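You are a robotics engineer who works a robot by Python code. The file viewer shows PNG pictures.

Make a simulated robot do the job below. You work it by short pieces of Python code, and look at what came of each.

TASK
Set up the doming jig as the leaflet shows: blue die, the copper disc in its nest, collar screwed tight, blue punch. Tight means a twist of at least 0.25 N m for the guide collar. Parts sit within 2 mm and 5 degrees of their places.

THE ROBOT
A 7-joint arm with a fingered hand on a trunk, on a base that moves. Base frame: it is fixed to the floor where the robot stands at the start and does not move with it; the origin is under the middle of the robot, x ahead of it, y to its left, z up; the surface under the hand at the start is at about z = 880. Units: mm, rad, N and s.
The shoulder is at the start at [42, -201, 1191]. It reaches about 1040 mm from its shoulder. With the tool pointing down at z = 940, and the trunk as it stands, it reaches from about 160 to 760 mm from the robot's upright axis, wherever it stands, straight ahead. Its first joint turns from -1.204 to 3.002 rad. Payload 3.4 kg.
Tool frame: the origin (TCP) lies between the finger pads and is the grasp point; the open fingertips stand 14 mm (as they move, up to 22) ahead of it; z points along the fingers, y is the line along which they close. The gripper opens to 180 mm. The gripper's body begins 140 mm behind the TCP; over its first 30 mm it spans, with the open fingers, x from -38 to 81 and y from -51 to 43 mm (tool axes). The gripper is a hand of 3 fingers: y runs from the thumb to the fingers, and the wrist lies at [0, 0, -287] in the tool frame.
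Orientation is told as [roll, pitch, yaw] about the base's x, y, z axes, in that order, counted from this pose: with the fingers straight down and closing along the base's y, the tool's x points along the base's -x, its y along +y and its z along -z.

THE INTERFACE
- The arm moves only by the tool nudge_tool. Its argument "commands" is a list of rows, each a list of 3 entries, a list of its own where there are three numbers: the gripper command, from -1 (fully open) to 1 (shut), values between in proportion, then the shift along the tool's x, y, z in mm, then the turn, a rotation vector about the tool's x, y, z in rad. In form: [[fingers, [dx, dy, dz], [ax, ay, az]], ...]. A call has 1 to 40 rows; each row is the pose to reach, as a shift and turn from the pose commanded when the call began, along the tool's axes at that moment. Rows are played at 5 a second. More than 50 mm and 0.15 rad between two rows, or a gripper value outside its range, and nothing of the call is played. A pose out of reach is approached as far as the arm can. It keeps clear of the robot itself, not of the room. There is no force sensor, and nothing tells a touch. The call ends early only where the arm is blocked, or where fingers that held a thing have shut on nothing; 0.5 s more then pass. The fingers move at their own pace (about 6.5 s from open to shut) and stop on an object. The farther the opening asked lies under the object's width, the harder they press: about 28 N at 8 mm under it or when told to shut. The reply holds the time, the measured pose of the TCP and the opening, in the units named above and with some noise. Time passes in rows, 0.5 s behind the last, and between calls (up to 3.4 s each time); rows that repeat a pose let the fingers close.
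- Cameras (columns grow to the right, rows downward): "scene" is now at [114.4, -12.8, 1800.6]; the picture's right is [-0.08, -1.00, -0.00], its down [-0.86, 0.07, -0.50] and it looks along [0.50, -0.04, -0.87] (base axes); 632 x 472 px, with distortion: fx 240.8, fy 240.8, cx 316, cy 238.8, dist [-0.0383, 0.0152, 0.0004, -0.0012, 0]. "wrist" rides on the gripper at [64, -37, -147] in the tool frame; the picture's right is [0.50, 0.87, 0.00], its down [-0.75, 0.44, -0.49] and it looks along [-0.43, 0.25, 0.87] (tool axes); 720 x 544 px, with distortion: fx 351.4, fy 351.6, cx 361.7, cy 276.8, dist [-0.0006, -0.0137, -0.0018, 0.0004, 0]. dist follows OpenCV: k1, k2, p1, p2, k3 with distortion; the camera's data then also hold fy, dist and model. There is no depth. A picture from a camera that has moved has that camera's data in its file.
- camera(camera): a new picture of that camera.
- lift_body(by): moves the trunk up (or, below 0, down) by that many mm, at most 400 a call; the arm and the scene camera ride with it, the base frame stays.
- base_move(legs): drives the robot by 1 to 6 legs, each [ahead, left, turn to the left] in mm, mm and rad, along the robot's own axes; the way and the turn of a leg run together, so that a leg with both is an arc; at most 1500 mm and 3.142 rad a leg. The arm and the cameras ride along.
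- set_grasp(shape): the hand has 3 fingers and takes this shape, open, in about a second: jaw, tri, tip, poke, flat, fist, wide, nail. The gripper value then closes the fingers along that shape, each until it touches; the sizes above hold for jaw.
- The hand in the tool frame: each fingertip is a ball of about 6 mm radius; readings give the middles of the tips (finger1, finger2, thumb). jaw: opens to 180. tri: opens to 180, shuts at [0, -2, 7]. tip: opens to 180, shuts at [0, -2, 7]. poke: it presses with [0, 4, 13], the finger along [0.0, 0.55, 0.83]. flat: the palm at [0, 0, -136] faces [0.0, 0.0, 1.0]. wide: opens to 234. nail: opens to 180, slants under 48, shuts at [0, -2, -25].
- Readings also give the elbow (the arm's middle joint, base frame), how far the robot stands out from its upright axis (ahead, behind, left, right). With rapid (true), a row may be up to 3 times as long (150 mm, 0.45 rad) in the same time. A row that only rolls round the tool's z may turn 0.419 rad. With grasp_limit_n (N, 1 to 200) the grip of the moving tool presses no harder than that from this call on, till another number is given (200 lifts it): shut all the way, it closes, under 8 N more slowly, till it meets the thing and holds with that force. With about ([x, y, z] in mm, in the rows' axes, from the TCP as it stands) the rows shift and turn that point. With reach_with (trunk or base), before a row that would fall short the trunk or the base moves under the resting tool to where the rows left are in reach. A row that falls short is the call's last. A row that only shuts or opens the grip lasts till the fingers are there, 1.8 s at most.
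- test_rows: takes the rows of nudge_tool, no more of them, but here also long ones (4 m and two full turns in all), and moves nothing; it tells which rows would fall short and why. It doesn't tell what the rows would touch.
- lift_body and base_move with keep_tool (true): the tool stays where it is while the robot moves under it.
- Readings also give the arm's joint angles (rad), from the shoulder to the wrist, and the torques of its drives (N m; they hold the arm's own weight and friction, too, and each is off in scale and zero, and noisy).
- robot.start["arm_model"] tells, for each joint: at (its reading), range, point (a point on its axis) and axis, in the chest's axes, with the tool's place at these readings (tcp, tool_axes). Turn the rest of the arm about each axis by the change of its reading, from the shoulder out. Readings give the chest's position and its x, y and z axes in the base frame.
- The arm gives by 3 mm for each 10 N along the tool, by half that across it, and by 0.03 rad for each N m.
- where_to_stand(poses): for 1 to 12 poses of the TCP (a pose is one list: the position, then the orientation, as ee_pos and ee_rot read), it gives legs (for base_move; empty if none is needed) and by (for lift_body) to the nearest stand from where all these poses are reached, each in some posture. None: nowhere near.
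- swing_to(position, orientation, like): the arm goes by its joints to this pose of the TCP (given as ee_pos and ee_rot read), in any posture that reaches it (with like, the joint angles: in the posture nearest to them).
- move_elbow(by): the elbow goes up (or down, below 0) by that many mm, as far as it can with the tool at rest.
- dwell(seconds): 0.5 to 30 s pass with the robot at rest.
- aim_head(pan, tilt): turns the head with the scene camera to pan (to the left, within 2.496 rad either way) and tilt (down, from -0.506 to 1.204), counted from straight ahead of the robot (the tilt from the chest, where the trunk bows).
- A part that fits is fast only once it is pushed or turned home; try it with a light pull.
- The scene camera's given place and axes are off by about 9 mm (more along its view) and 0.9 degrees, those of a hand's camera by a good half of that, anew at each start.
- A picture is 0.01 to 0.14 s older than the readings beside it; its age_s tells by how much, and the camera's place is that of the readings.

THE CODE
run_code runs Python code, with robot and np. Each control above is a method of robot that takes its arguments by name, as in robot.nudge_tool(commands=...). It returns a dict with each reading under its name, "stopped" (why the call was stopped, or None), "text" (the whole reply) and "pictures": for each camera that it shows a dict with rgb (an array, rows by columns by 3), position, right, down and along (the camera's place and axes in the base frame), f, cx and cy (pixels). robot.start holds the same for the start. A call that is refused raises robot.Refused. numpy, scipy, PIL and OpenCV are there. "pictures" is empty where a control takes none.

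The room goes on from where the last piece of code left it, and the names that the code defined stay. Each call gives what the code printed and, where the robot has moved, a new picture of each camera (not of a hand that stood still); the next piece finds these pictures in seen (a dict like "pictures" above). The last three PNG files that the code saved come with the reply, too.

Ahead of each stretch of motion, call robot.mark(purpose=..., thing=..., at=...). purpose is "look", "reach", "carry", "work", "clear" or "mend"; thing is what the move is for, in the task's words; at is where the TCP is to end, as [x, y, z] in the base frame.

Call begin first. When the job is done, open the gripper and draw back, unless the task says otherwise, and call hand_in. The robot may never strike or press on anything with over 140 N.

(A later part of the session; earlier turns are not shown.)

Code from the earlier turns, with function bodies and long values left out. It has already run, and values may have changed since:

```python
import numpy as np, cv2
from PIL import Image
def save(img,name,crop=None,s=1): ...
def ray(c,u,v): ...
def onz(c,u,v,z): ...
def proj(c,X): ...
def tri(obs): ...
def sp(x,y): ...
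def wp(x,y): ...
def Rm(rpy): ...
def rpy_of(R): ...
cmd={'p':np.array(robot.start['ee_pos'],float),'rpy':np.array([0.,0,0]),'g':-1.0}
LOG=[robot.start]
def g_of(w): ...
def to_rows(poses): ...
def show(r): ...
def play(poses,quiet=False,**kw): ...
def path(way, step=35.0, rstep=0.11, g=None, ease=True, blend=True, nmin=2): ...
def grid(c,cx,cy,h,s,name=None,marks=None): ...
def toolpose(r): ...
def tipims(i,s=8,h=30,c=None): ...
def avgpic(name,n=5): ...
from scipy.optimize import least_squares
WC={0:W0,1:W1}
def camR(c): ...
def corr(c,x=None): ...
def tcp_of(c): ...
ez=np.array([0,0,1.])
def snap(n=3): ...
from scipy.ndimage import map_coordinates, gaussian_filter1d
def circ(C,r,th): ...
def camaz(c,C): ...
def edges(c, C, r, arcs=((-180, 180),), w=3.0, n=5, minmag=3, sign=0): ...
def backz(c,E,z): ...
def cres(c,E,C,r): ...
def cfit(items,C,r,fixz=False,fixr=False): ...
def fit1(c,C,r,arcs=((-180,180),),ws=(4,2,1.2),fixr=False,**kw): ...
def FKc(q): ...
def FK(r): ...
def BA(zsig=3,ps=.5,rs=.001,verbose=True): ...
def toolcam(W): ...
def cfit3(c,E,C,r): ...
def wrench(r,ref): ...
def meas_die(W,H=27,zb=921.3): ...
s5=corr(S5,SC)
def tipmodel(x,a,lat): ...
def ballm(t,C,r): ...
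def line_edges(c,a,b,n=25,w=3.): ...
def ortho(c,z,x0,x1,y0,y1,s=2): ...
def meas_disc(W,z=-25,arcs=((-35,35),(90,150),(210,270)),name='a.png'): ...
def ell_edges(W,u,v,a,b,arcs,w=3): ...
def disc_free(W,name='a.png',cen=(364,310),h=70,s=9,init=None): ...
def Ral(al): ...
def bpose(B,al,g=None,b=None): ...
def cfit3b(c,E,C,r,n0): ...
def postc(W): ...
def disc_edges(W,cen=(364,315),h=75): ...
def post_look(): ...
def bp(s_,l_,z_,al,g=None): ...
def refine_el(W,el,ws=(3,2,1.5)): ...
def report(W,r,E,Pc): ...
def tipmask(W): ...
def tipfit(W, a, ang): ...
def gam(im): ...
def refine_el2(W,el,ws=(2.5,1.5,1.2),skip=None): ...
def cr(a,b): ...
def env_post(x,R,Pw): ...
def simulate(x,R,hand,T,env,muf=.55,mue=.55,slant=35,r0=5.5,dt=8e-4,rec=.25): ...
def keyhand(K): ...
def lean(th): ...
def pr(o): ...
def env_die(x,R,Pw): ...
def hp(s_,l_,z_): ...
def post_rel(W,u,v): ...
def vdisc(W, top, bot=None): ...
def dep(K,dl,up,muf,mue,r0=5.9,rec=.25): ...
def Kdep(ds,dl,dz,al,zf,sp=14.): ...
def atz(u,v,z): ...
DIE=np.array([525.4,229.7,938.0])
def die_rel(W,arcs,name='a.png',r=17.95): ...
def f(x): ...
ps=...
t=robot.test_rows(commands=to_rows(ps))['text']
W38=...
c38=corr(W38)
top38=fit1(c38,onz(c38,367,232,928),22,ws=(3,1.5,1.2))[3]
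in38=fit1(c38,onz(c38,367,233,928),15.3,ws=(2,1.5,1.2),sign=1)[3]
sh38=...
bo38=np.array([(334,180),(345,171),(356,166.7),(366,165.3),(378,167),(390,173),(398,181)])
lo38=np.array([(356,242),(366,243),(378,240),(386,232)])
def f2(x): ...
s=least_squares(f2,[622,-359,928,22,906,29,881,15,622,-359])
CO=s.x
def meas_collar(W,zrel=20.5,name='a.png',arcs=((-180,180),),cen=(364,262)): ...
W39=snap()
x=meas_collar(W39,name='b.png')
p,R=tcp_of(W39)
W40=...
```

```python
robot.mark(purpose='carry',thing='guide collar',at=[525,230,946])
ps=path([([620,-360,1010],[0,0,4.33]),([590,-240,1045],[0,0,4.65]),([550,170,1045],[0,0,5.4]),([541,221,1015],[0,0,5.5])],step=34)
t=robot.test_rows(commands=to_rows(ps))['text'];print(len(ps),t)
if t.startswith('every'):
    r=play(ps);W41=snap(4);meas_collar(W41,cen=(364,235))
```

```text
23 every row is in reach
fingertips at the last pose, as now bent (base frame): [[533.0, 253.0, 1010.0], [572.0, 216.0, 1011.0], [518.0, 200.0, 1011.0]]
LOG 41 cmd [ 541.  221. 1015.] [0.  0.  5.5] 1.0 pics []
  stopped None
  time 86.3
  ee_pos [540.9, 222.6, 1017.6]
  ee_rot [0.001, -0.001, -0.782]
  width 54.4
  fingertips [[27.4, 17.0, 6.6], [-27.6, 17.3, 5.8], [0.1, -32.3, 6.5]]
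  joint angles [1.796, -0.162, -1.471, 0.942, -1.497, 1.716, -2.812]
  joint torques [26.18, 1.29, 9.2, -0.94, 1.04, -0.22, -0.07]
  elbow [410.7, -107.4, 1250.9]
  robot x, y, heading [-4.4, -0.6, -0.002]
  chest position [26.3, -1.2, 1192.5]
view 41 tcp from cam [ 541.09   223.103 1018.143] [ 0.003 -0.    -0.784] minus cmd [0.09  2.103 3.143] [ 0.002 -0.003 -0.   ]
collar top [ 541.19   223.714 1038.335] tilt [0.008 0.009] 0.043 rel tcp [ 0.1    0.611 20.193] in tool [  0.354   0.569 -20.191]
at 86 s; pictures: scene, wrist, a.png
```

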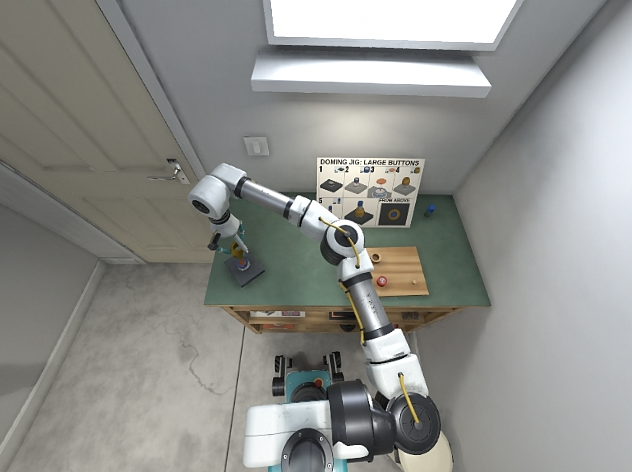

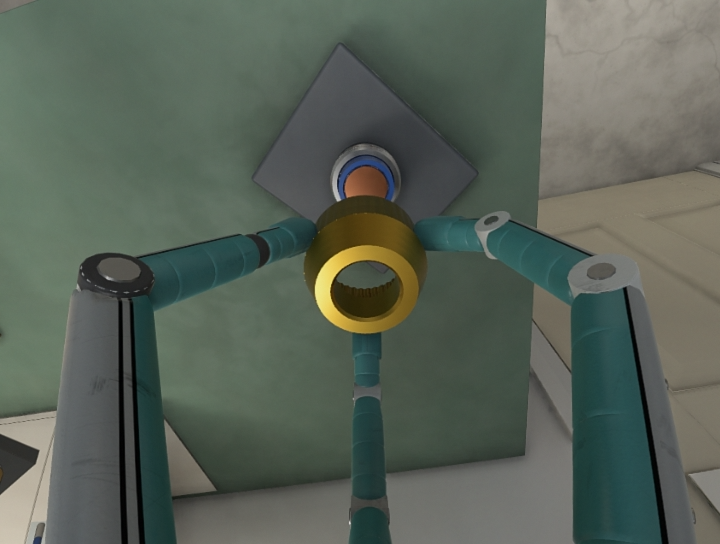

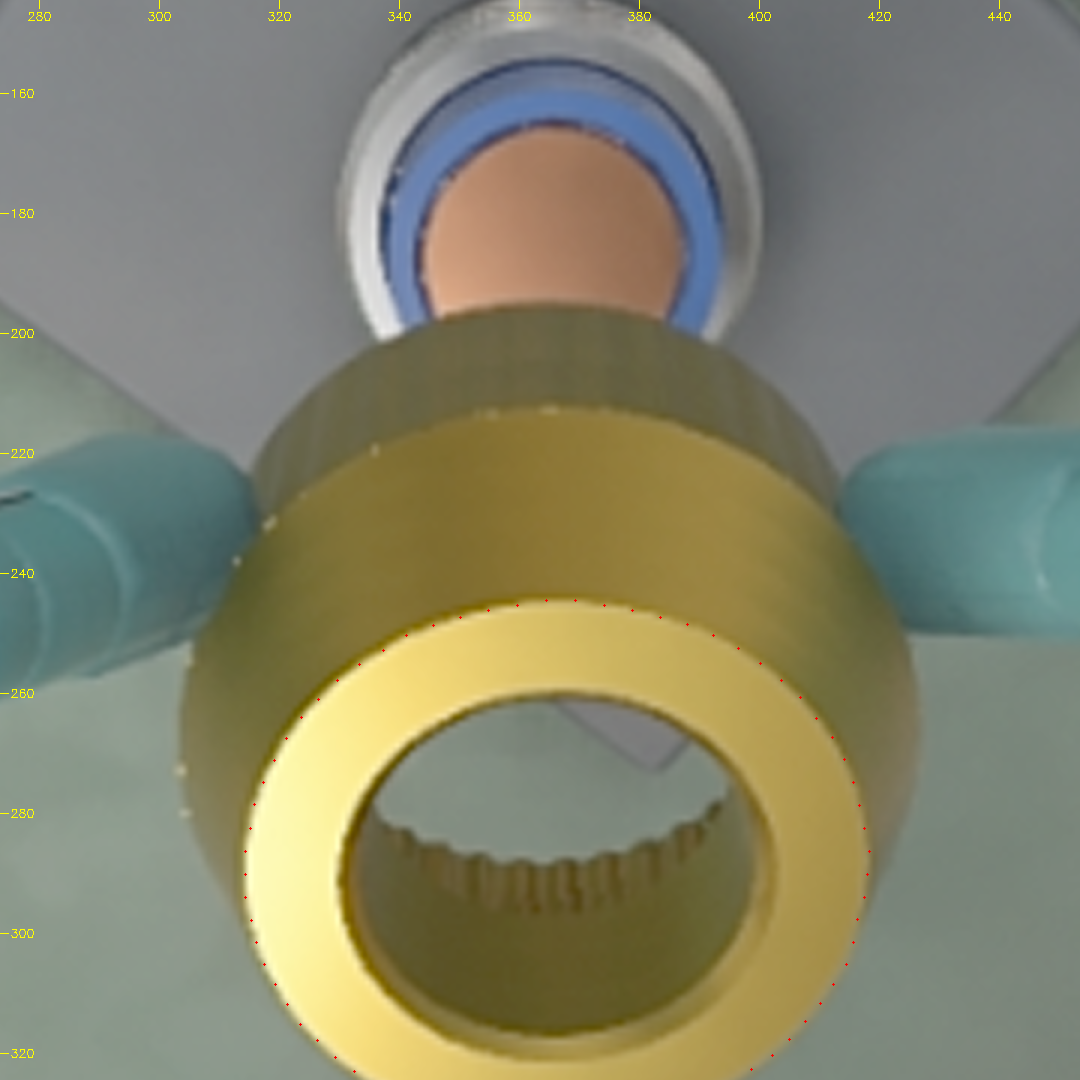

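```python
def plate_fit(W,x0=(525.5,230.5,-0.085),zp=900.5,free=False,half=60.):
    c=corr(W);x=np.r_[x0,half];im=W['rgb'].astype(float)
    gr=(im[...,1]-(im[...,0]+im[...,2])/2)/(im.sum(2)+30);teal=((im[...,2]-im[...,0])/(im.sum(2)+30)>.085)|((im[...,0]-im[...,2])/(im.sum(2)+30)>.03)
    bad=cv2.dilate(teal.astype(np.uint8),np.ones((15,15)))
    for w in (6,2.5):
        E=[];K=[];s=np.arange(-w-2,w+2.01,.1)
        for k in range(4):
            a=x[2]+np.pi/4+k*np.pi/2;n=np.array([np.cos(a),np.sin(a),0]);tt=np.cross(ez,n)
            for f_ in np.linspace(-52,52,27):
                X=np.r_[x[:2],zp]+n*x[3]+tt*f_;q=proj(c,X)[0];d=proj(c,X+tt)[0]-q;m=np.array([d[1],-d[0]]);m/=np.linalg.norm(m);m*=np.sign(m@(proj(c,X+n)[0]-q))
                if not(10<q[0]<710 and 10<q[1]<534) or bad[int(q[1]),int(q[0])]: continue
                xy=q+np.outer(s,m);g=gaussian_filter1d(map_coordinates(gr,[xy[:,1],xy[:,0]],order=1),8,order=1)[20:-20]*10;j=g.argmax()
                if 0<j<len(g)-1 and g[j]>.008: E.append(xy[j+20]);K.append(k)
        X=backz(c,np.array(E),zp);K=np.array(K)
        def f(y):
            a=y[2]+np.pi/4+K*np.pi/2;return np.r_[(X[:,0]-y[0])*np.cos(a)+(X[:,1]-y[1])*np.sin(a)-y[3],(y[3]-half)*(.01 if free else 3)]
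        s_=least_squares(f,x,loss='soft_l1',f_scale=.2);x=s_.x
    return x,np.bincount(K,minlength=4),round(float(np.median(np.abs(s_.fun))),2)
for i in (5,11,33,37,41):
    c=corr(WC[i]);b=fit1(c,[525.5,230.3,922.3],19.2,arcs=((-70,70),),ws=(3,1.5,1.2),sign=1,fixr=True)
    print(i,plate_fit(WC[i],free=True),'boss',b[:3])
c=corr(W41);print('thread',fit1(c,[525.5,230.3,920],24.3,arcs=((70,115),(245,290)),ws=(3,1.5,1.2),sign=-1)[:3],'die',fit1(c,DIE,17.95,arcs=((-110,110),),ws=(3,1.5,1.2),sign=-1,fixr=True)[:3],'disc',fit1(c,DIE-ez*.5,14,arcs=((-110,110),),ws=(3,1.5,1.2),sign=-1)[:3])
for W in (W40,W41):
    p,R=tcp_of(W);b=fit1(corr(W),p-ez*24.5,28.8,arcs=((-50,50),),ws=(3,1.5,1.2),fixr=True);print('collar foot rel tcp',b[0]-p,R.T@(b[0]-p),b[2])
```

```text
5 (array([526.415, 229.717,  -0.045,  59.593]), array([1, 7, 6, 6]), 0.53) boss (array([526.849, 230.602, 922.3  ]), 19.2, 0.14484884230521727)
11 (array([520.732, 236.496,  -0.155,  64.908]), array([15,  0, 21, 17]), 0.14) boss (array([526.094, 229.467, 922.3  ]), 19.2, 0.11191903281672748)
33 (array([526.422, 237.062,  -0.154,  60.   ]), array([25,  0,  0, 27]), 0.11) boss (array([524.678, 229.742, 922.3  ]), 19.2, 0.09678828057681055)
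37 (array([524.871, 228.168,  -0.011,  60.333]), array([4, 6, 6, 4]), 0.78) boss (array([524.344, 229.084, 922.3  ]), 19.2, 0.10738854339859875)
41 (array([524.741, 222.372,  -0.157,  60.   ]), array([ 0, 25, 23,  0]), 0.11) boss (array([526.101, 229.315, 922.3  ]), 19.2, 0.1385146915701796)
thread (array([527.232, 229.661, 920.   ]), 23.889912472531073, 0.12053670174368938) die (array([523.414, 229.946, 938.   ]), 17.95, 0.3734863052241774) disc (array([525.425, 229.383, 937.5  ]), 13.709722158639622, 0.10371294919635698)
collar foot rel tcp [  0.142  -0.045 -24.5  ] [ 0.111  0.14  24.5  ] 0.09244806472097114
collar foot rel tcp [  0.048   0.248 -24.5  ] [ 0.15   0.13  24.501] 0.08220962005159724
at 86 s; pictures: none, as the robot has not moved
```

```python
def plate_fit(W,x0=(525.5,229.7,0.63),zp=900.5,free=False,half=(65.,55.)):
    c=corr(W);x=np.r_[x0,half];im=W['rgb'].astype(float)
    gr=(im[...,1]-(im[...,0]+im[...,2])/2)/(im.sum(2)+30);teal=((im[...,2]-im[...,0])/(im.sum(2)+30)>.085)|((im[...,0]-im[...,2])/(im.sum(2)+30)>.03)
    bad=cv2.dilate(cv2.morphologyEx(teal.astype(np.uint8),cv2.MORPH_OPEN,np.ones((3,3))),np.ones((15,15)))
    for w in (6,2.5):
        E=[];K=[];s=np.arange(-w-2,w+2.01,.1)
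        for k in range(4):
            a=x[2]+k*np.pi/2;n=np.array([np.cos(a),np.sin(a),0]);tt=np.cross(ez,n)
            for f_ in np.linspace(-50,50,26):
                X=np.r_[x[:2],zp]+n*x[3+k%2]+tt*f_;q=proj(c,X)[0];d=proj(c,X+tt)[0]-q;m=np.array([d[1],-d[0]]);m/=np.linalg.norm(m);m*=np.sign(m@(proj(c,X+n)[0]-q))
                if not(10<q[0]<710 and 10<q[1]<534) or bad[int(q[1]),int(q[0])]: continue
                xy=q+np.outer(s,m);g=gaussian_filter1d(map_coordinates(gr,[xy[:,1],xy[:,0]],order=1),8,order=1)[20:-20]*10;j=g.argmax()
                if 0<j<len(g)-1 and g[j]>.008: E.append(xy[j+20]);K.append(k)
        X=backz(c,np.array(E),zp);K=np.array(K)
        def f(y):
            a=y[2]+K*np.pi/2;return np.r_[(X[:,0]-y[0])*np.cos(a)+(X[:,1]-y[1])*np.sin(a)-y[3+K%2],(y[3:]-half)*(.01 if free else 3)]
        s_=least_squares(f,x,loss='soft_l1',f_scale=.2);x=s_.x
    return x,np.bincount(K,minlength=4),round(float(np.median(np.abs(s_.fun))),2)
for i in (5,6,11,33,37,41):
    c=corr(WC[i]);b=fit1(c,[525.5,230.3,922.3],19.2,arcs=((-60,60),),ws=(3,1.5,1.2),sign=1,fixr=True);pf=plate_fit(WC[i],free=True)
    print(i,pf,'boss-plate',b[0][:2]-pf[0][:2],'view dir',c['down'][:2])
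```

```text
5 (array([527.005, 229.982,   0.628,  64.858,  54.9  ]), array([ 5,  5, 24, 26]), 0.12) boss-plate [-0.076  0.589] view dir [0.222 0.845]
6 (array([526.341, 229.468,   0.628,  65.193,  55.181]), array([12, 15, 26, 24]), 0.11) boss-plate [-0.192  0.514] view dir [0.222 0.845]
11 (array([526.226, 228.934,   0.627,  64.868,  55.039]), array([16, 18, 21, 18]), 0.11) boss-plate [-0.114  0.569] view dir [0.051 0.87 ]
33 (array([525.259, 230.011,   0.629,  65.137,  54.983]), array([26, 11,  1, 26]), 0.11) boss-plate [-0.597 -0.265] view dir [-0.87   0.023]
37 (array([525.306, 229.453,   0.628,  65.469,  55.108]), array([23, 18, 20, 16]), 0.09) boss-plate [-0.988 -0.369] view dir [-0.872  0.025]
41 (array([526.078, 229.225,   0.629,  65.19 ,  55.26 ]), array([ 8, 25, 25,  7]), 0.12) boss-plate [0.041 0.079] view dir [ 0.84  -0.232]
at 86 s; pictures: none, as the robot has not moved
```

```python
def collar_look(name='a.png'):
    W=snap();x=meas_collar(W,name=name,cen=(364,255));p,R=tcp_of(W);pf=plate_fit(W,free=True);c=corr(W)
    sc=(pf[0][3]+pf[0][4])/120.3;P_=c['position']+(np.r_[pf[0][:2],900.5]-c['position'])/sc
    b=fit1(c,x[:3]-ez*44.7,28.8,arcs=((-50,50),),ws=(3,1.5,1.2),fixr=True)
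    print('plate',pf,'\naxis - tcp',(P_-p)[:2],'axis - top',(P_-x[:3])[:2],'axis - foot',(P_-b[0])[:2],'collar top over plate',round(x[2]-P_[2],2),'tcp over plate',round(p[2]-P_[2],2));return W
rp=np.array([0.005,0,5.5])
r=play(path([([526,227,985],rp),([526,226.9,949],rp)],step=14))
W42=collar_look()
```

```text
LOG 42 cmd [526.  226.9 949. ] [0.005 0.    5.5  ] 1.0 pics []
  stopped None
  time 88.2
  ee_pos [524.9, 229.1, 951.6]
  ee_rot [0.001, -0.001, -0.782]
  width 54.4
  fingertips [[27.4, 17.0, 6.6], [-27.6, 17.3, 5.8], [0.1, -32.3, 6.5]]
  joint angles [1.707, -0.148, -1.524, 1.03, -1.543, 1.632, -2.749]
  joint torques [25.95, -0.4, 9.26, 0.09, 1.09, -0.26, -0.04]
  elbow [416.2, -109.6, 1216.3]
  robot x, y, heading [-4.4, -0.6, -0.002]
  chest position [26.3, -1.2, 1192.5]
view 42 tcp from cam [525.56  228.223 952.523] [ 0.004 -0.001 -0.784] minus cmd [-0.44   1.323  3.523] [-0.001 -0.    -0.001]
collar top [525.681 228.801 972.645] tilt [0.004 0.007] 0.05 rel tcp [ 0.121  0.578 20.122] in tool [  0.304   0.584 -20.12 ]
plate (array([525.487, 229.335,   0.627,  65.246,  55.492]), array([10, 22, 25,  3]), 0.09) 
axis - tcp [-0.351  1.174] axis - top [-0.472  0.596] axis - foot [-0.518  1.178] collar top over plate 71.43 tcp over plate 51.3
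at 88 s; pictures: scene, wrist, a.png
```

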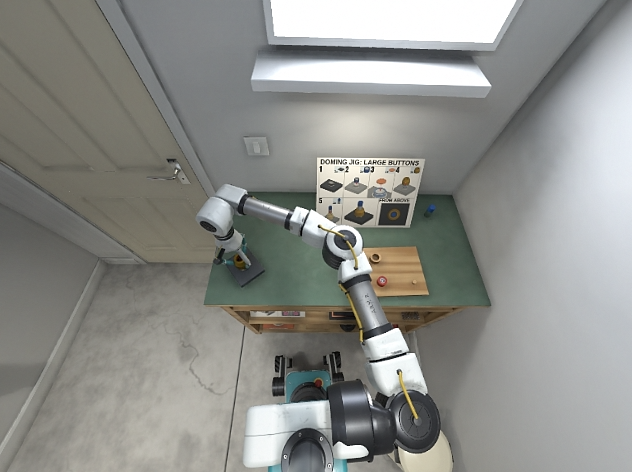

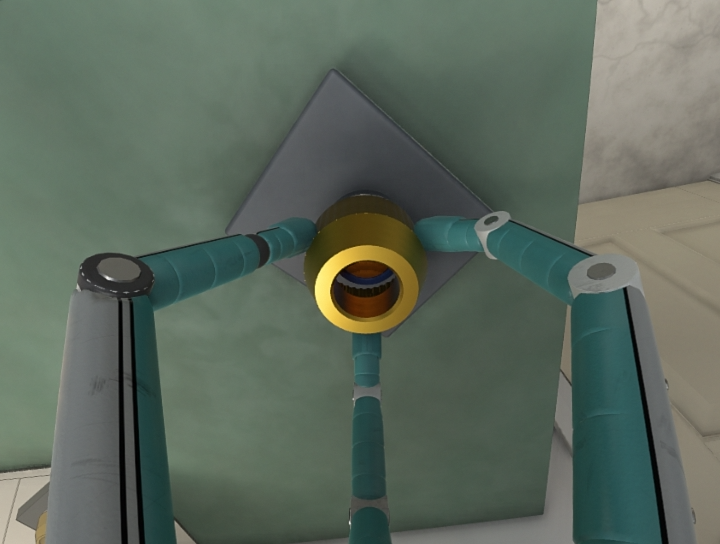

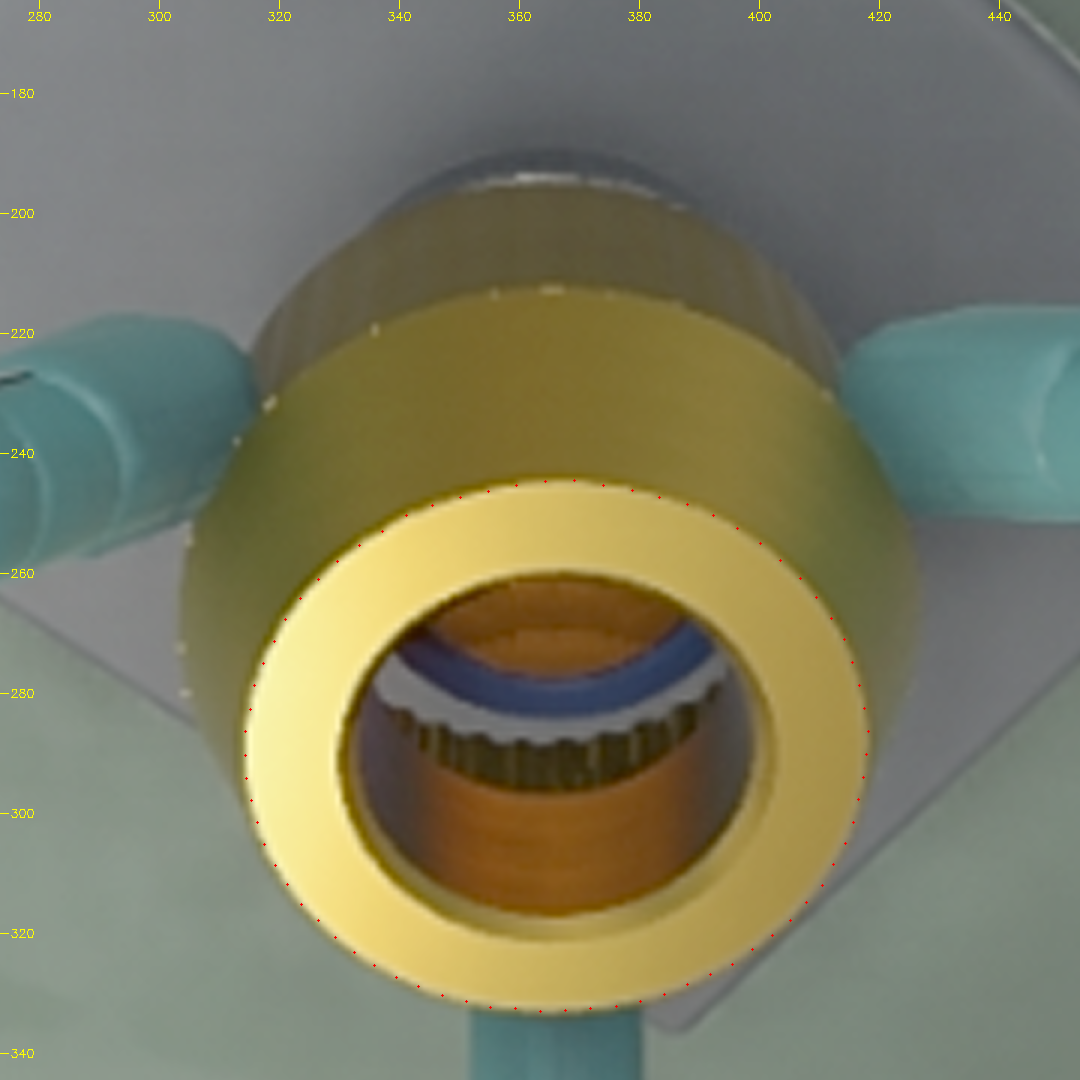

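```python
q0=cmd['p'].copy()
r=play([(q0+[-.3,1.0,-1.5],rp,1.),(q0+[-.4,1.1,-4],rp,1.),(q0+[-.4,1.1,-6.5],rp,1.),(q0+[-.4,1.1,-9],rp,1.)])
W43=collar_look();print(wrench(r,LOG[42]))
```

```text
LOG 43 cmd [525.6 228.  940. ] [0.005 0.    5.5  ] 1.0 pics []
  stopped None
  time 89.3
  ee_pos [525.3, 227.8, 942.0]
  ee_rot [0.001, -0.001, -0.782]
  width 54.4
  fingertips [[26.3, 16.1, 6.7], [-27.6, 17.3, 5.8], [0.1, -32.3, 6.5]]
  joint angles [1.693, -0.15, -1.532, 1.031, -1.55, 1.621, -2.745]
  joint torques [26.23, -0.71, 9.57, 0.5, 1.22, -0.26, 0.01]
  elbow [418.5, -111.5, 1213.1]
  robot x, y, heading [-4.4, -0.6, -0.002]
  chest position [26.4, -1.3, 1192.5]
view 43 tcp from cam [524.888 229.083 942.157] [ 0.003 -0.001 -0.784] minus cmd [-0.712  1.083  2.157] [-0.002  0.001 -0.001]
collar top [524.657 229.53  962.456] tilt [0.001 0.003] 0.026 rel tcp [-0.232  0.447 20.299] in tool [  0.464   0.211 -20.299]
plate (array([525.42 , 229.258,   0.631,  65.052,  55.343]), array([16, 23, 25,  6]), 0.13) 
axis - tcp [0.471 0.19 ] axis - top [ 0.703 -0.257] axis - foot [ 0.463 -0.132] collar top over plate 61.81 tcp over plate 41.51
[ 0.427 -0.188 -0.589  0.032]
at 89 s; pictures: scene, wrist, a.png
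```

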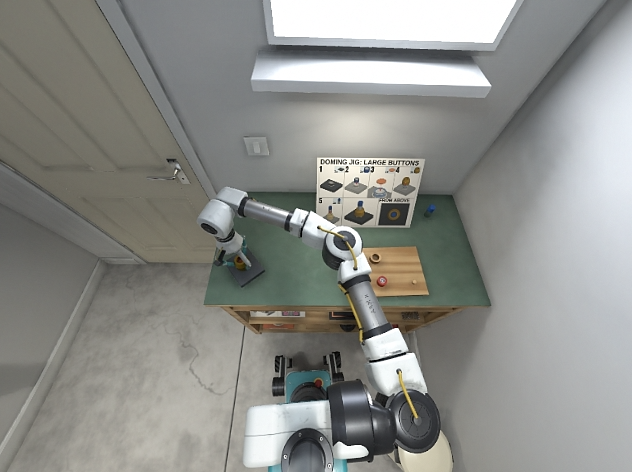

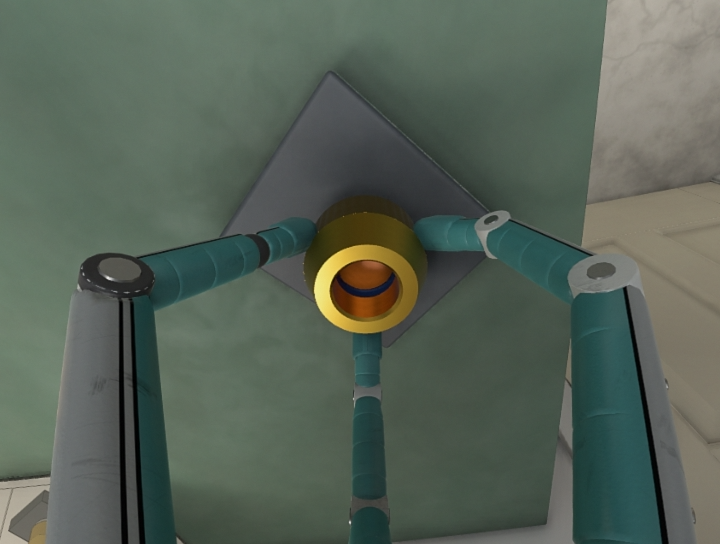

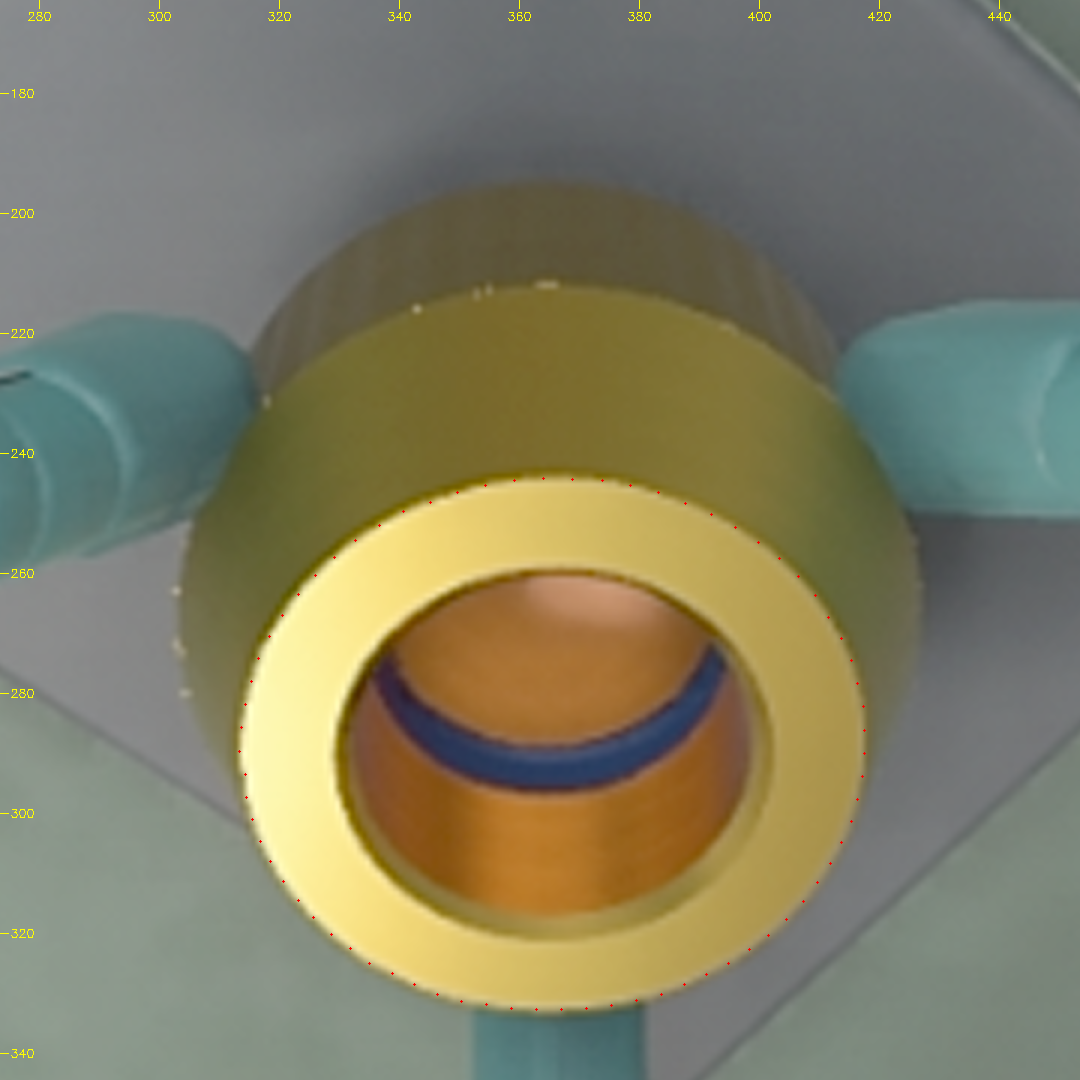

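```python
q0=cmd['p'].copy()
r=play([(q0+[.2,0,-1.8],rp,1.),(q0+[.3,0,-3.5],rp,1.)])
W44=collar_look();print(wrench(r,LOG[43]))
```

```text
LOG 44 cmd [525.9 228.  936.5] [0.005 0.    5.5  ] 1.0 pics []
  stopped None
  time 90.0
  ee_pos [525.2, 227.9, 941.5]
  ee_rot [0.003, 0.0, -0.785]
  width 54.5
  fingertips [[27.1, 15.7, 5.8], [-27.6, 17.3, 5.8], [0.1, -32.3, 6.5]]
  joint angles [1.693, -0.15, -1.532, 1.031, -1.552, 1.618, -2.745]
  joint torques [22.35, -2.3, 7.32, 0.44, 1.2, -0.34, 0.03]
  elbow [414.9, -109.6, 1211.6]
  robot x, y, heading [-4.3, -0.6, -0.002]
  chest position [26.2, -0.6, 1194.2]
view 44 tcp from cam [525.689 228.364 941.633] [ 0.004 -0.001 -0.783] minus cmd [-0.211  0.364  5.133] [-0.001 -0.     0.   ]
collar top [525.5   228.764 962.486] tilt [0.004 0.003] 0.031 rel tcp [-0.189  0.4   20.853] in tool [  0.392   0.239 -20.853]
plate (array([526.241, 228.376,   0.629,  65.048,  55.431]), array([15, 24, 25,  6]), 0.12) 
axis - tcp [0.437 0.039] axis - top [ 0.627 -0.361] axis - foot [ 0.385 -0.241] collar top over plate 61.71 tcp over plate 40.85
[ 1.208 -0.912  7.259  0.041]
at 90 s; pictures: scene, wrist, a.png
```

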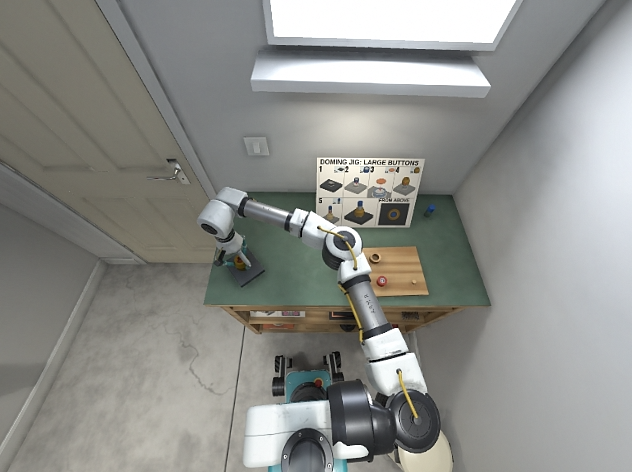

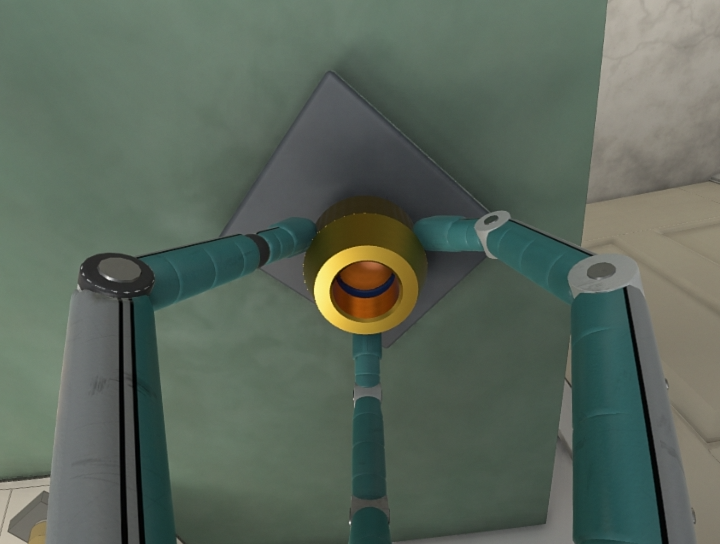

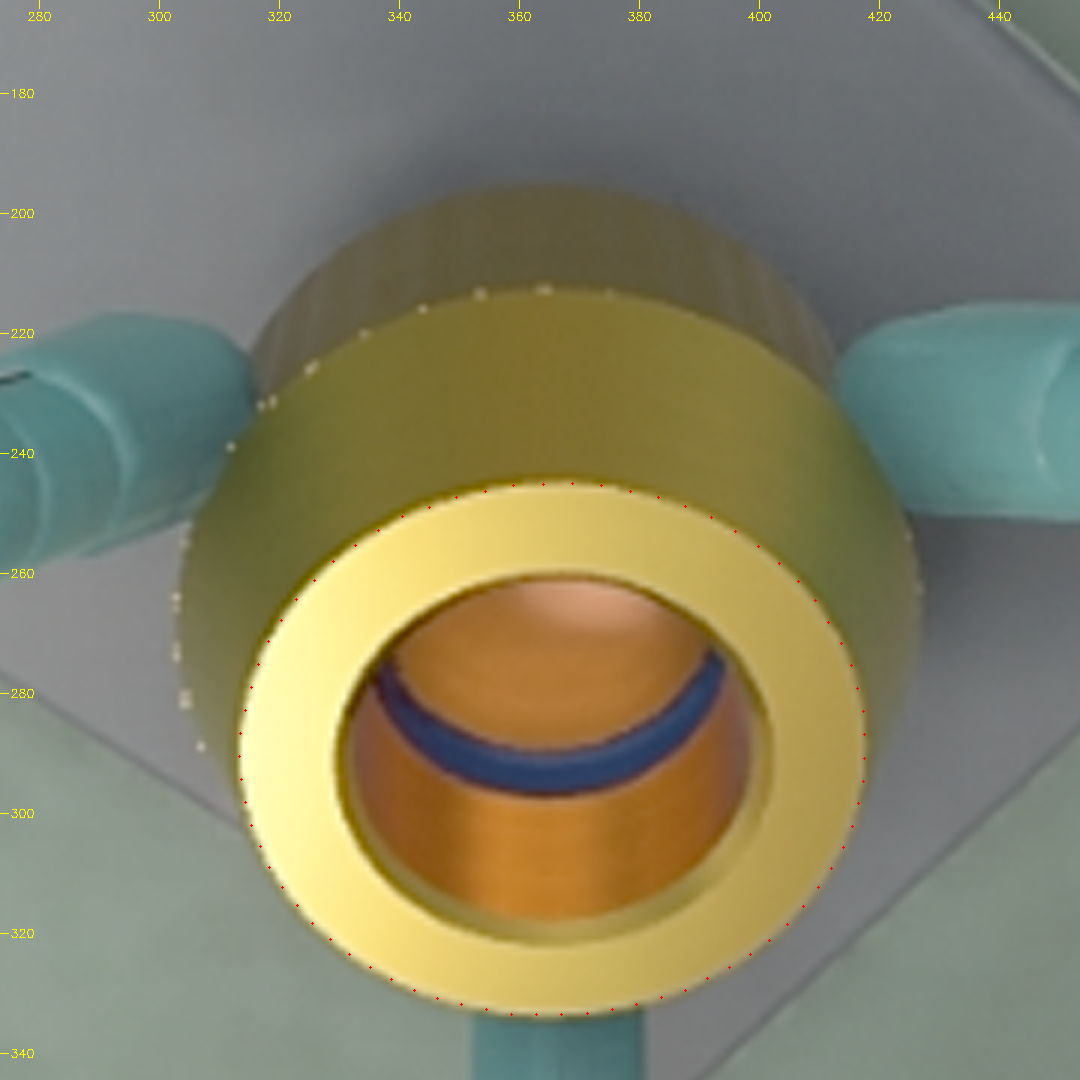

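```python
robot.mark(purpose='work',thing='guide collar',at=[525.5,229,937])
def turn(da,dz=0,step=.3,g=None,dxy=(0,0),**kw):
    n=int(np.ceil(abs(da)/step));q0=cmd['p'].copy();r0=cmd['rpy'].copy();g=cmd['g'] if g is None else g;ps=[]
    for i in range(1,n+1):
        f=i/n;ps.append((q0+np.r_[dxy,dz]*f,np.array([r0[0]*(1-f),r0[1]*(1-f),r0[2]+da*f]),g))
    r=play(ps,quiet=True,**kw)
    print('LOG',len(LOG)-1,'yaw cmd',round(cmd['rpy'][2],3),'lag',round((r['ee_rot'][2]-cmd['rpy'][2]+np.pi)%(2*np.pi)-np.pi,3),'z',r['ee_pos'][2],'cmd z',round(cmd['p'][2],1),'j7',r['joint angles'][6],'tq',r['joint torques'],'w',r['width'],'F',wrench(r,LOG[43]),r['stopped'])
    return r
r=turn(-.45,0,.23);W45=collar_look('b.png')
if abs(r['joint torques'][6])<.2 and abs(plate_fit(W45)[0][2]-.628)<.02:
    r=turn(-1.5,-.5);W46=collar_look()
```

```text
LOG 45 yaw cmd 5.05 lag 0.001 z 940.7 cmd z 936.5 j7 -2.297 tq [21.93, -1.61, 6.96, 1.33, 1.33, -0.29, 0.06] w 54.5 F [ 1.904 -0.829  8.069  0.054] None
view 45 tcp from cam [524.379 229.017 942.129] [ 0.006  0.001 -1.232] minus cmd [-1.521  1.017  5.629] [ 0.003 -0.005  0.001]
collar top [524.491 229.65  963.161] tilt [0.005 0.003] 0.036 rel tcp [ 0.112  0.633 21.032] in tool [  0.589   0.439 -21.029]
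plate (array([525.462, 228.485,   0.627,  65.219,  55.357]), array([20, 25, 16,  8]), 0.1) 
axis - tcp [ 0.94  -0.418] axis - top [ 0.828 -1.051] axis - foot [ 0.63  -0.795] collar top over plate 62.23 tcp over plate 41.2
LOG 46 yaw cmd 3.55 lag 0.003 z 940.4 cmd z 936.0 j7 -0.806 tq [23.1, -0.89, 6.91, 0.45, 0.71, -0.68, 0.02] w 54.7 F [-0.714 -1.176  7.582  0.016] None
view 46 tcp from cam [525.287 230.177 940.343] [-0.002 -0.    -2.73 ] minus cmd [-0.613  2.177  4.343] [0.002 0.001 0.004]
collar top [525.926 230.237 961.109] tilt [ 0.004 -0.002] 0.033 rel tcp [ 0.639  0.06  20.766] in tool [  0.602   0.157 -20.766]
plate (array([525.759, 230.21 ,   0.627,  65.428,  54.856]), array([18, 12, 12, 17]), 0.1) 
axis - tcp [0.466 0.024] axis - top [-0.173 -0.036] axis - foot [ 0.028 -0.019] collar top over plate 60.63 tcp over plate 39.87
at 93 s; pictures: scene, wrist, b.png, a.png
```

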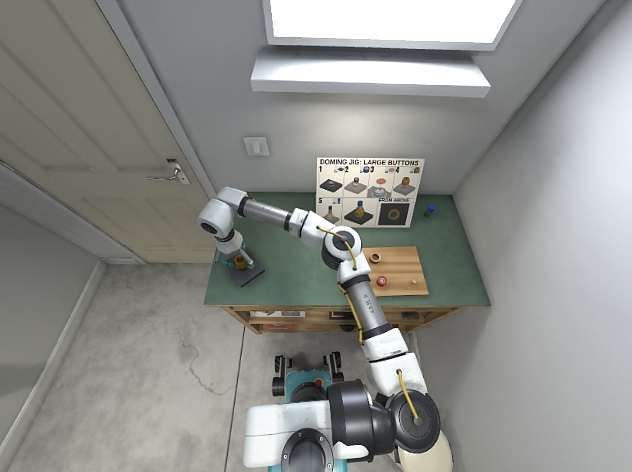

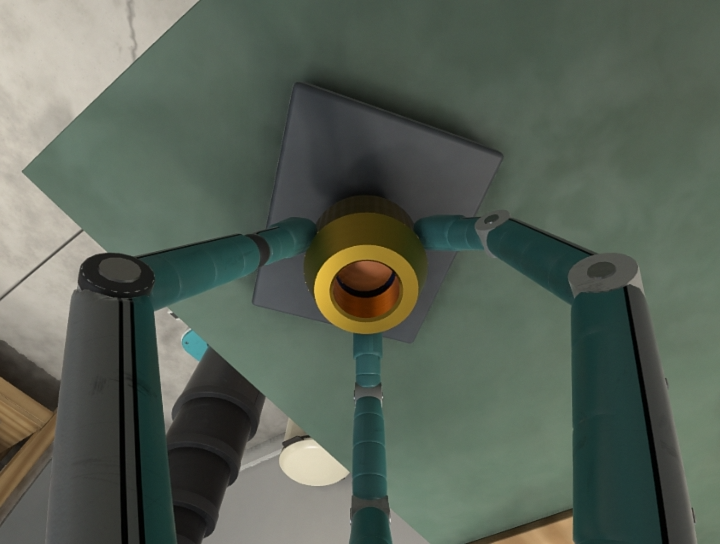

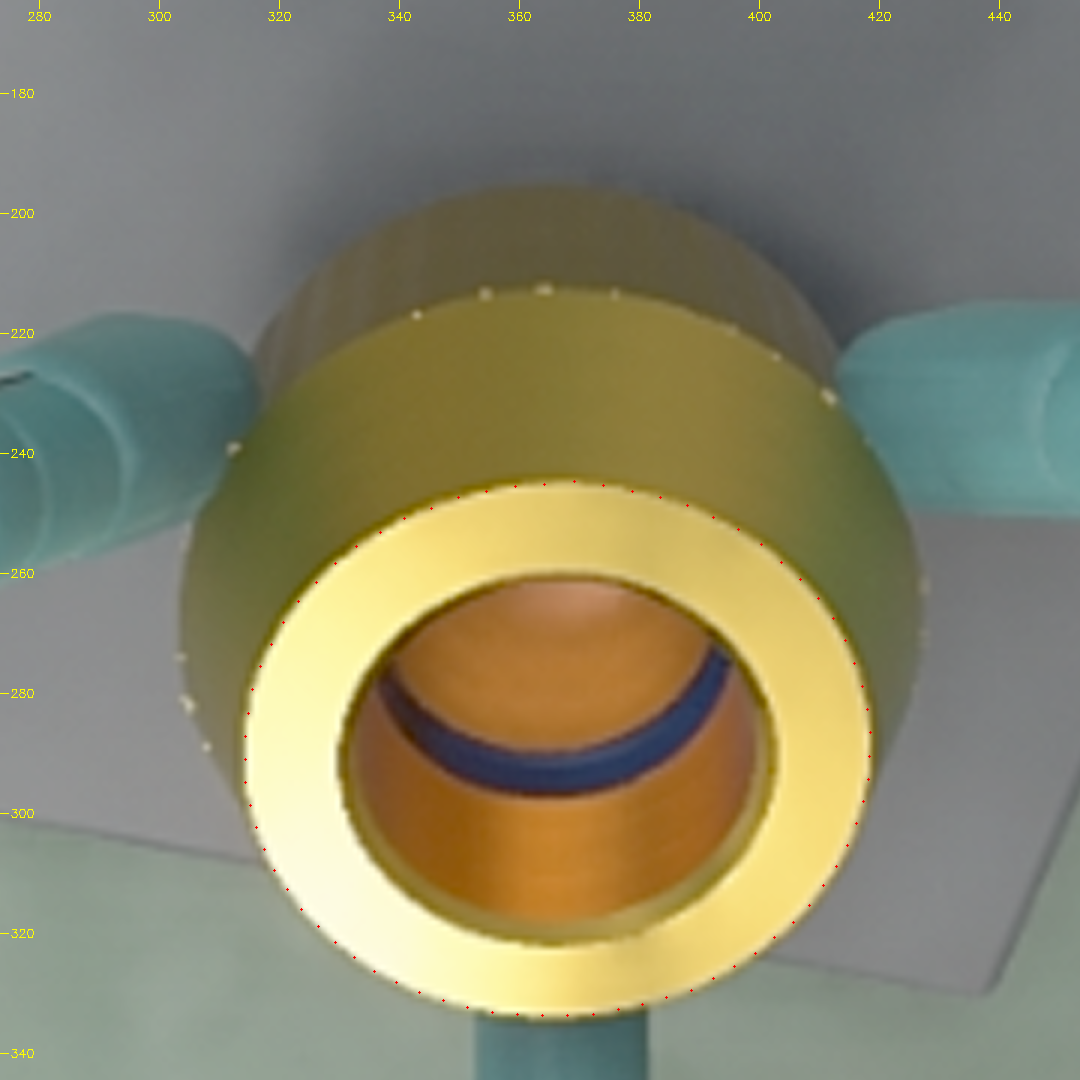

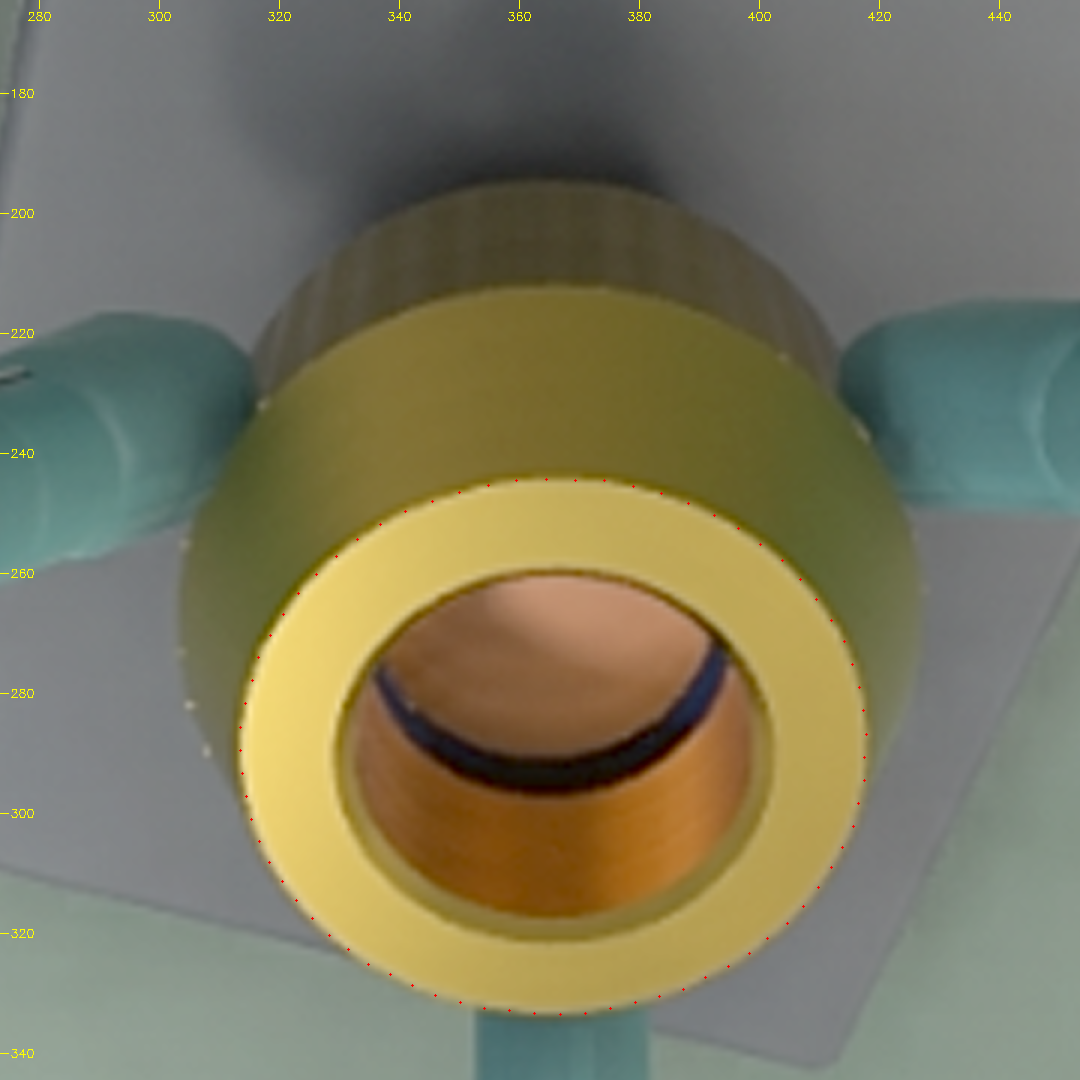

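```python
for i in range(3):
    r=turn(-1.2,-.55,.4);W=collar_look()
    if r['stopped'] or abs(r['joint torques'][6])>.2 or abs(plate_fit(W)[0][2]-.628)>.02: break
```

```text
LOG 47 yaw cmd 2.35 lag 0.001 z 940.1 cmd z 935.4 j7 0.398 tq [22.0, -1.55, 7.2, 0.26, 1.34, -0.44, -0.07] w 54.7 F [ 1.26  -1.134  7.43  -0.018] None
view 47 tcp from cam [525.659 228.576 940.899] [-0.004 -0.     2.35 ] minus cmd [-0.241  0.576  5.449] [ 0.003 -0.002  0.   ]
collar top [526.203 228.034 961.773] tilt [ 0.001 -0.004] 0.03 rel tcp [ 0.544 -0.542 20.873] in tool [  0.758  -0.08  -20.873]
plate (array([525.658, 228.393,   0.626,  65.267,  55.443]), array([22,  6, 19, 20]), 0.11) 
axis - tcp [ 0.256 -0.249] axis - top [-0.288  0.292] axis - foot [-0.137  0.085] collar top over plate 60.64 tcp over plate 39.76
LOG 48 yaw cmd 1.15 lag 0.009 z 939.8 cmd z 934.9 j7 1.59 tq [23.17, -0.86, 7.18, -0.12, 0.83, -0.66, 0.0] w 54.7 F [-0.715 -1.149  6.795  0.031] None
view 48 tcp from cam [525.694 230.005 940.56 ] [-0.    -0.006  1.158] minus cmd [-0.206  2.005  5.66 ] [ 0.005 -0.003  0.008]
collar top [525.618 229.302 961.481] tilt [-0.006  0.001] 0.042 rel tcp [-0.076 -0.703 20.921] in tool [  0.553  -0.22  -20.924]
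plate (array([525.789, 230.489,   0.628,  65.185,  54.94 ]), array([17,  9, 17, 16]), 0.12) 
axis - tcp [0.081 0.599] axis - top [0.157 1.302] axis - foot [0.12  1.009] collar top over plate 61.25 tcp over plate 40.33
LOG 49 yaw cmd -0.05 lag 0.002 z 940.0 cmd z 934.4 j7 2.796 tq [22.96, -0.64, 7.49, -0.31, 0.96, -0.42, -0.02] w 54.7 F [-0.238 -0.478  5.977  0.031] None
view 49 tcp from cam [525.204 228.844 940.669] [ 0.005 -0.003 -0.046] minus cmd [-0.696  0.844  6.319] [ 0.004 -0.003  0.004]
collar top [524.978 228.554 961.466] tilt [-0.003  0.004] 0.035 rel tcp [-0.225 -0.29  20.797] in tool [  0.147  -0.206 -20.799]
plate (array([525.8  , 228.626,   0.628,  65.87 ,  55.246]), array([11, 18,  8, 19]), 0.14) 
axis - tcp [ 0.126 -0.473] axis - top [ 0.351 -0.183] axis - foot [ 0.018 -0.16 ] collar top over plate 59.71 tcp over plate 38.91
at 96 s; pictures: scene, wrist, a.png
```

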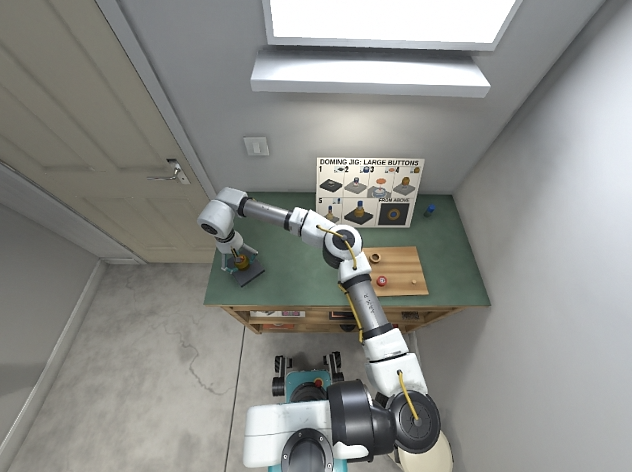

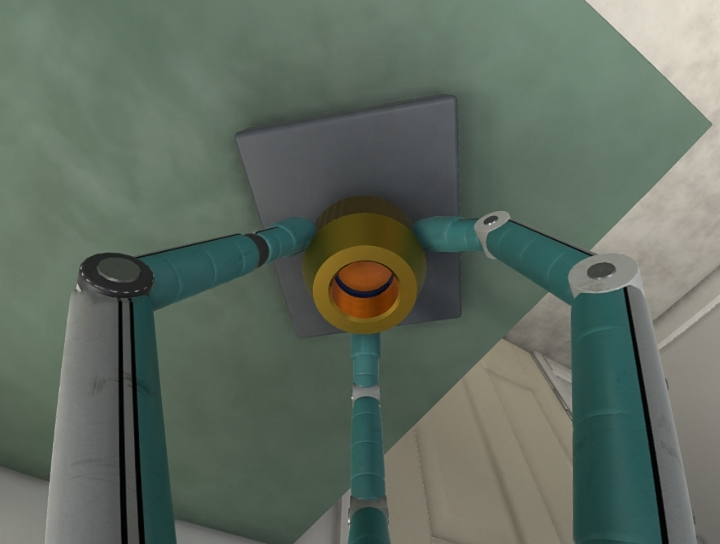

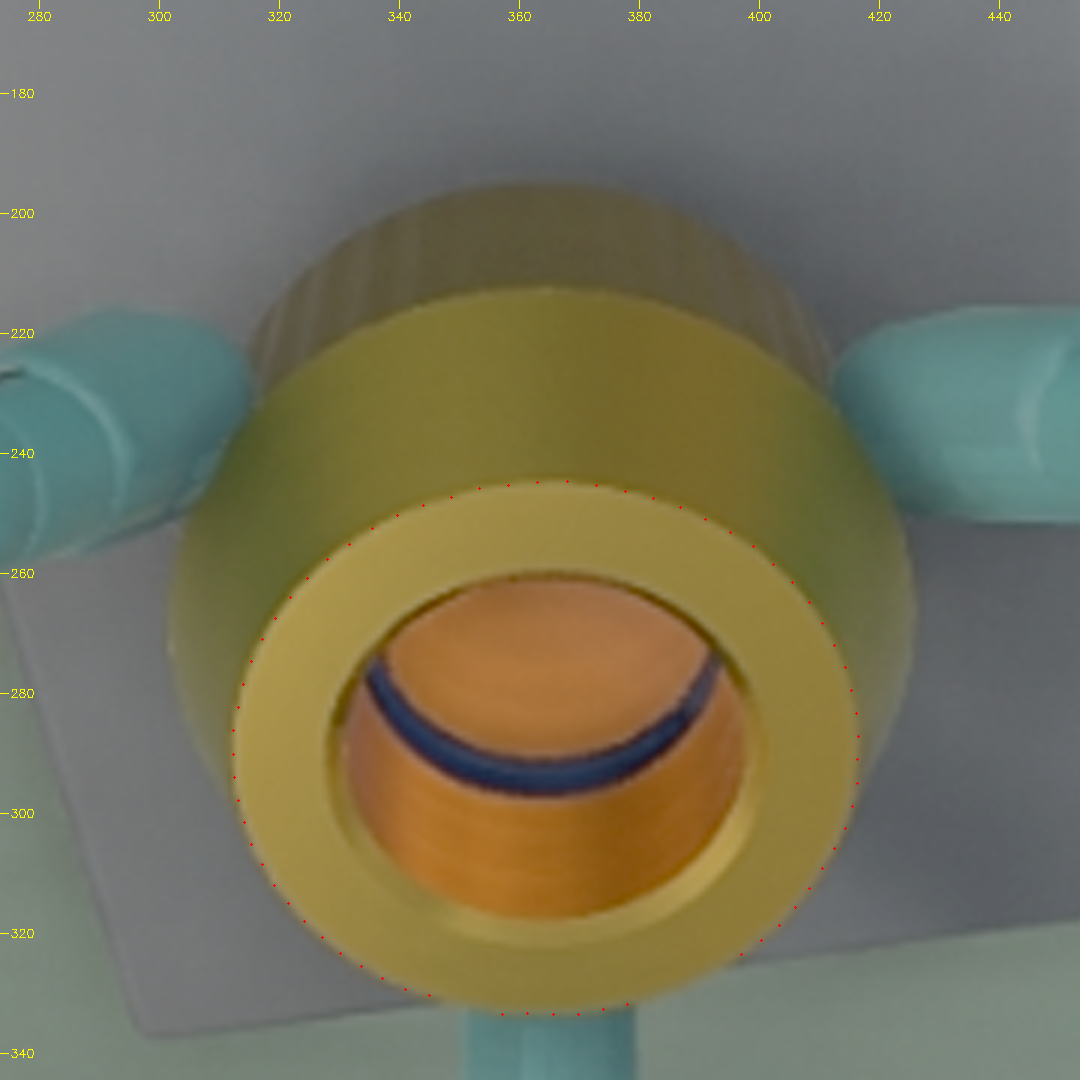

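```python
def band(W):
    im=W['rgb'].astype(float);v=np.arange(280,304,.1);o=[]
    for u in range(359,370):
        g=gaussian_filter1d(map_coordinates(im[...,0],[v,0*v+u],order=1),5,order=1);o.append((v[g.argmin()],v[g.argmax()]))
    o=np.median(o,0);return round(o[0],2),round(o[1]-o[0],2)
print([(i,*band(WC[i])) for i in range(43,50)])
def rewind(z,yaw=5.6,lim=20):
    q=cmd['p'].copy();q[2]=z;y0=cmd['rpy'][2];g=g_of(68);n=int(np.ceil((yaw-y0)/.41))
    ps=[(q,np.array([0,0,y0]),g)]*2+[(q,np.array([0,0,y0+(yaw-y0)*i/n]),g) for i in range(1,n+1)]+[(q,np.array([0,0,yaw]),g_of(64)),(q,np.array([0,0,yaw]),1.)]
    return play(ps,grasp_limit_n=lim)
r=rewind(938.3);W50=collar_look();print(band(W50),wrench(r,LOG[43]))
```

```text
[(43, np.float64(288.6), np.float64(8.2)), (44, np.float64(289.4), np.float64(8.1)), (45, np.float64(289.5), np.float64(8.0)), (46, np.float64(290.5), np.float64(6.8)), (47, np.float64(290.5), np.float64(6.2)), (48, np.float64(290.5), np.float64(6.3)), (49, np.float64(290.7), np.float64(6.8))]
LOG 50 cmd [525.9 228.  938.3] [0.  0.  5.6] 1.0 pics []
  stopped None
  time 101.4
  ee_pos [524.2, 228.8, 939.3]
  ee_rot [-0.001, 0.003, -0.681]
  width 53.9
  fingertips [[27.6, 15.7, 7.4], [-27.6, 16.3, 6.8], [-0.2, -31.5, 5.4]]
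  joint angles [1.695, -0.154, -1.543, 1.023, -1.538, 1.614, -2.855]
  joint torques [25.42, -0.49, 8.73, 0.28, 0.83, -0.8, 0.03]
  elbow [416.9, -111.3, 1209.0]
  robot x, y, heading [-4.4, -0.6, -0.002]
  chest position [26.9, -1.9, 1194.0]
view 50 tcp from cam [526.    229.911 939.379] [-0.     0.003 -0.68 ] minus cmd [0.1   1.911 1.079] [0.002 0.003 0.003]
collar top [525.778 230.317 960.825] tilt [-0.002  0.002] 0.04 rel tcp [-0.223  0.406 21.446] in tool [  0.502   0.174 -21.445]
plate (array([526.477, 230.149,   0.629,  65.115,  55.166]), array([14, 21, 24,  7]), 0.12) 
axis - tcp [0.489 0.237] axis - top [ 0.712 -0.169] axis - foot [0.5  0.01] collar top over plate 60.36 tcp over plate 38.91
(np.float64(291.3), np.float64(7.1)) [-1.408 -1.362  2.799  0.02 ]
at 101 s; pictures: scene, wrist, a.png
```

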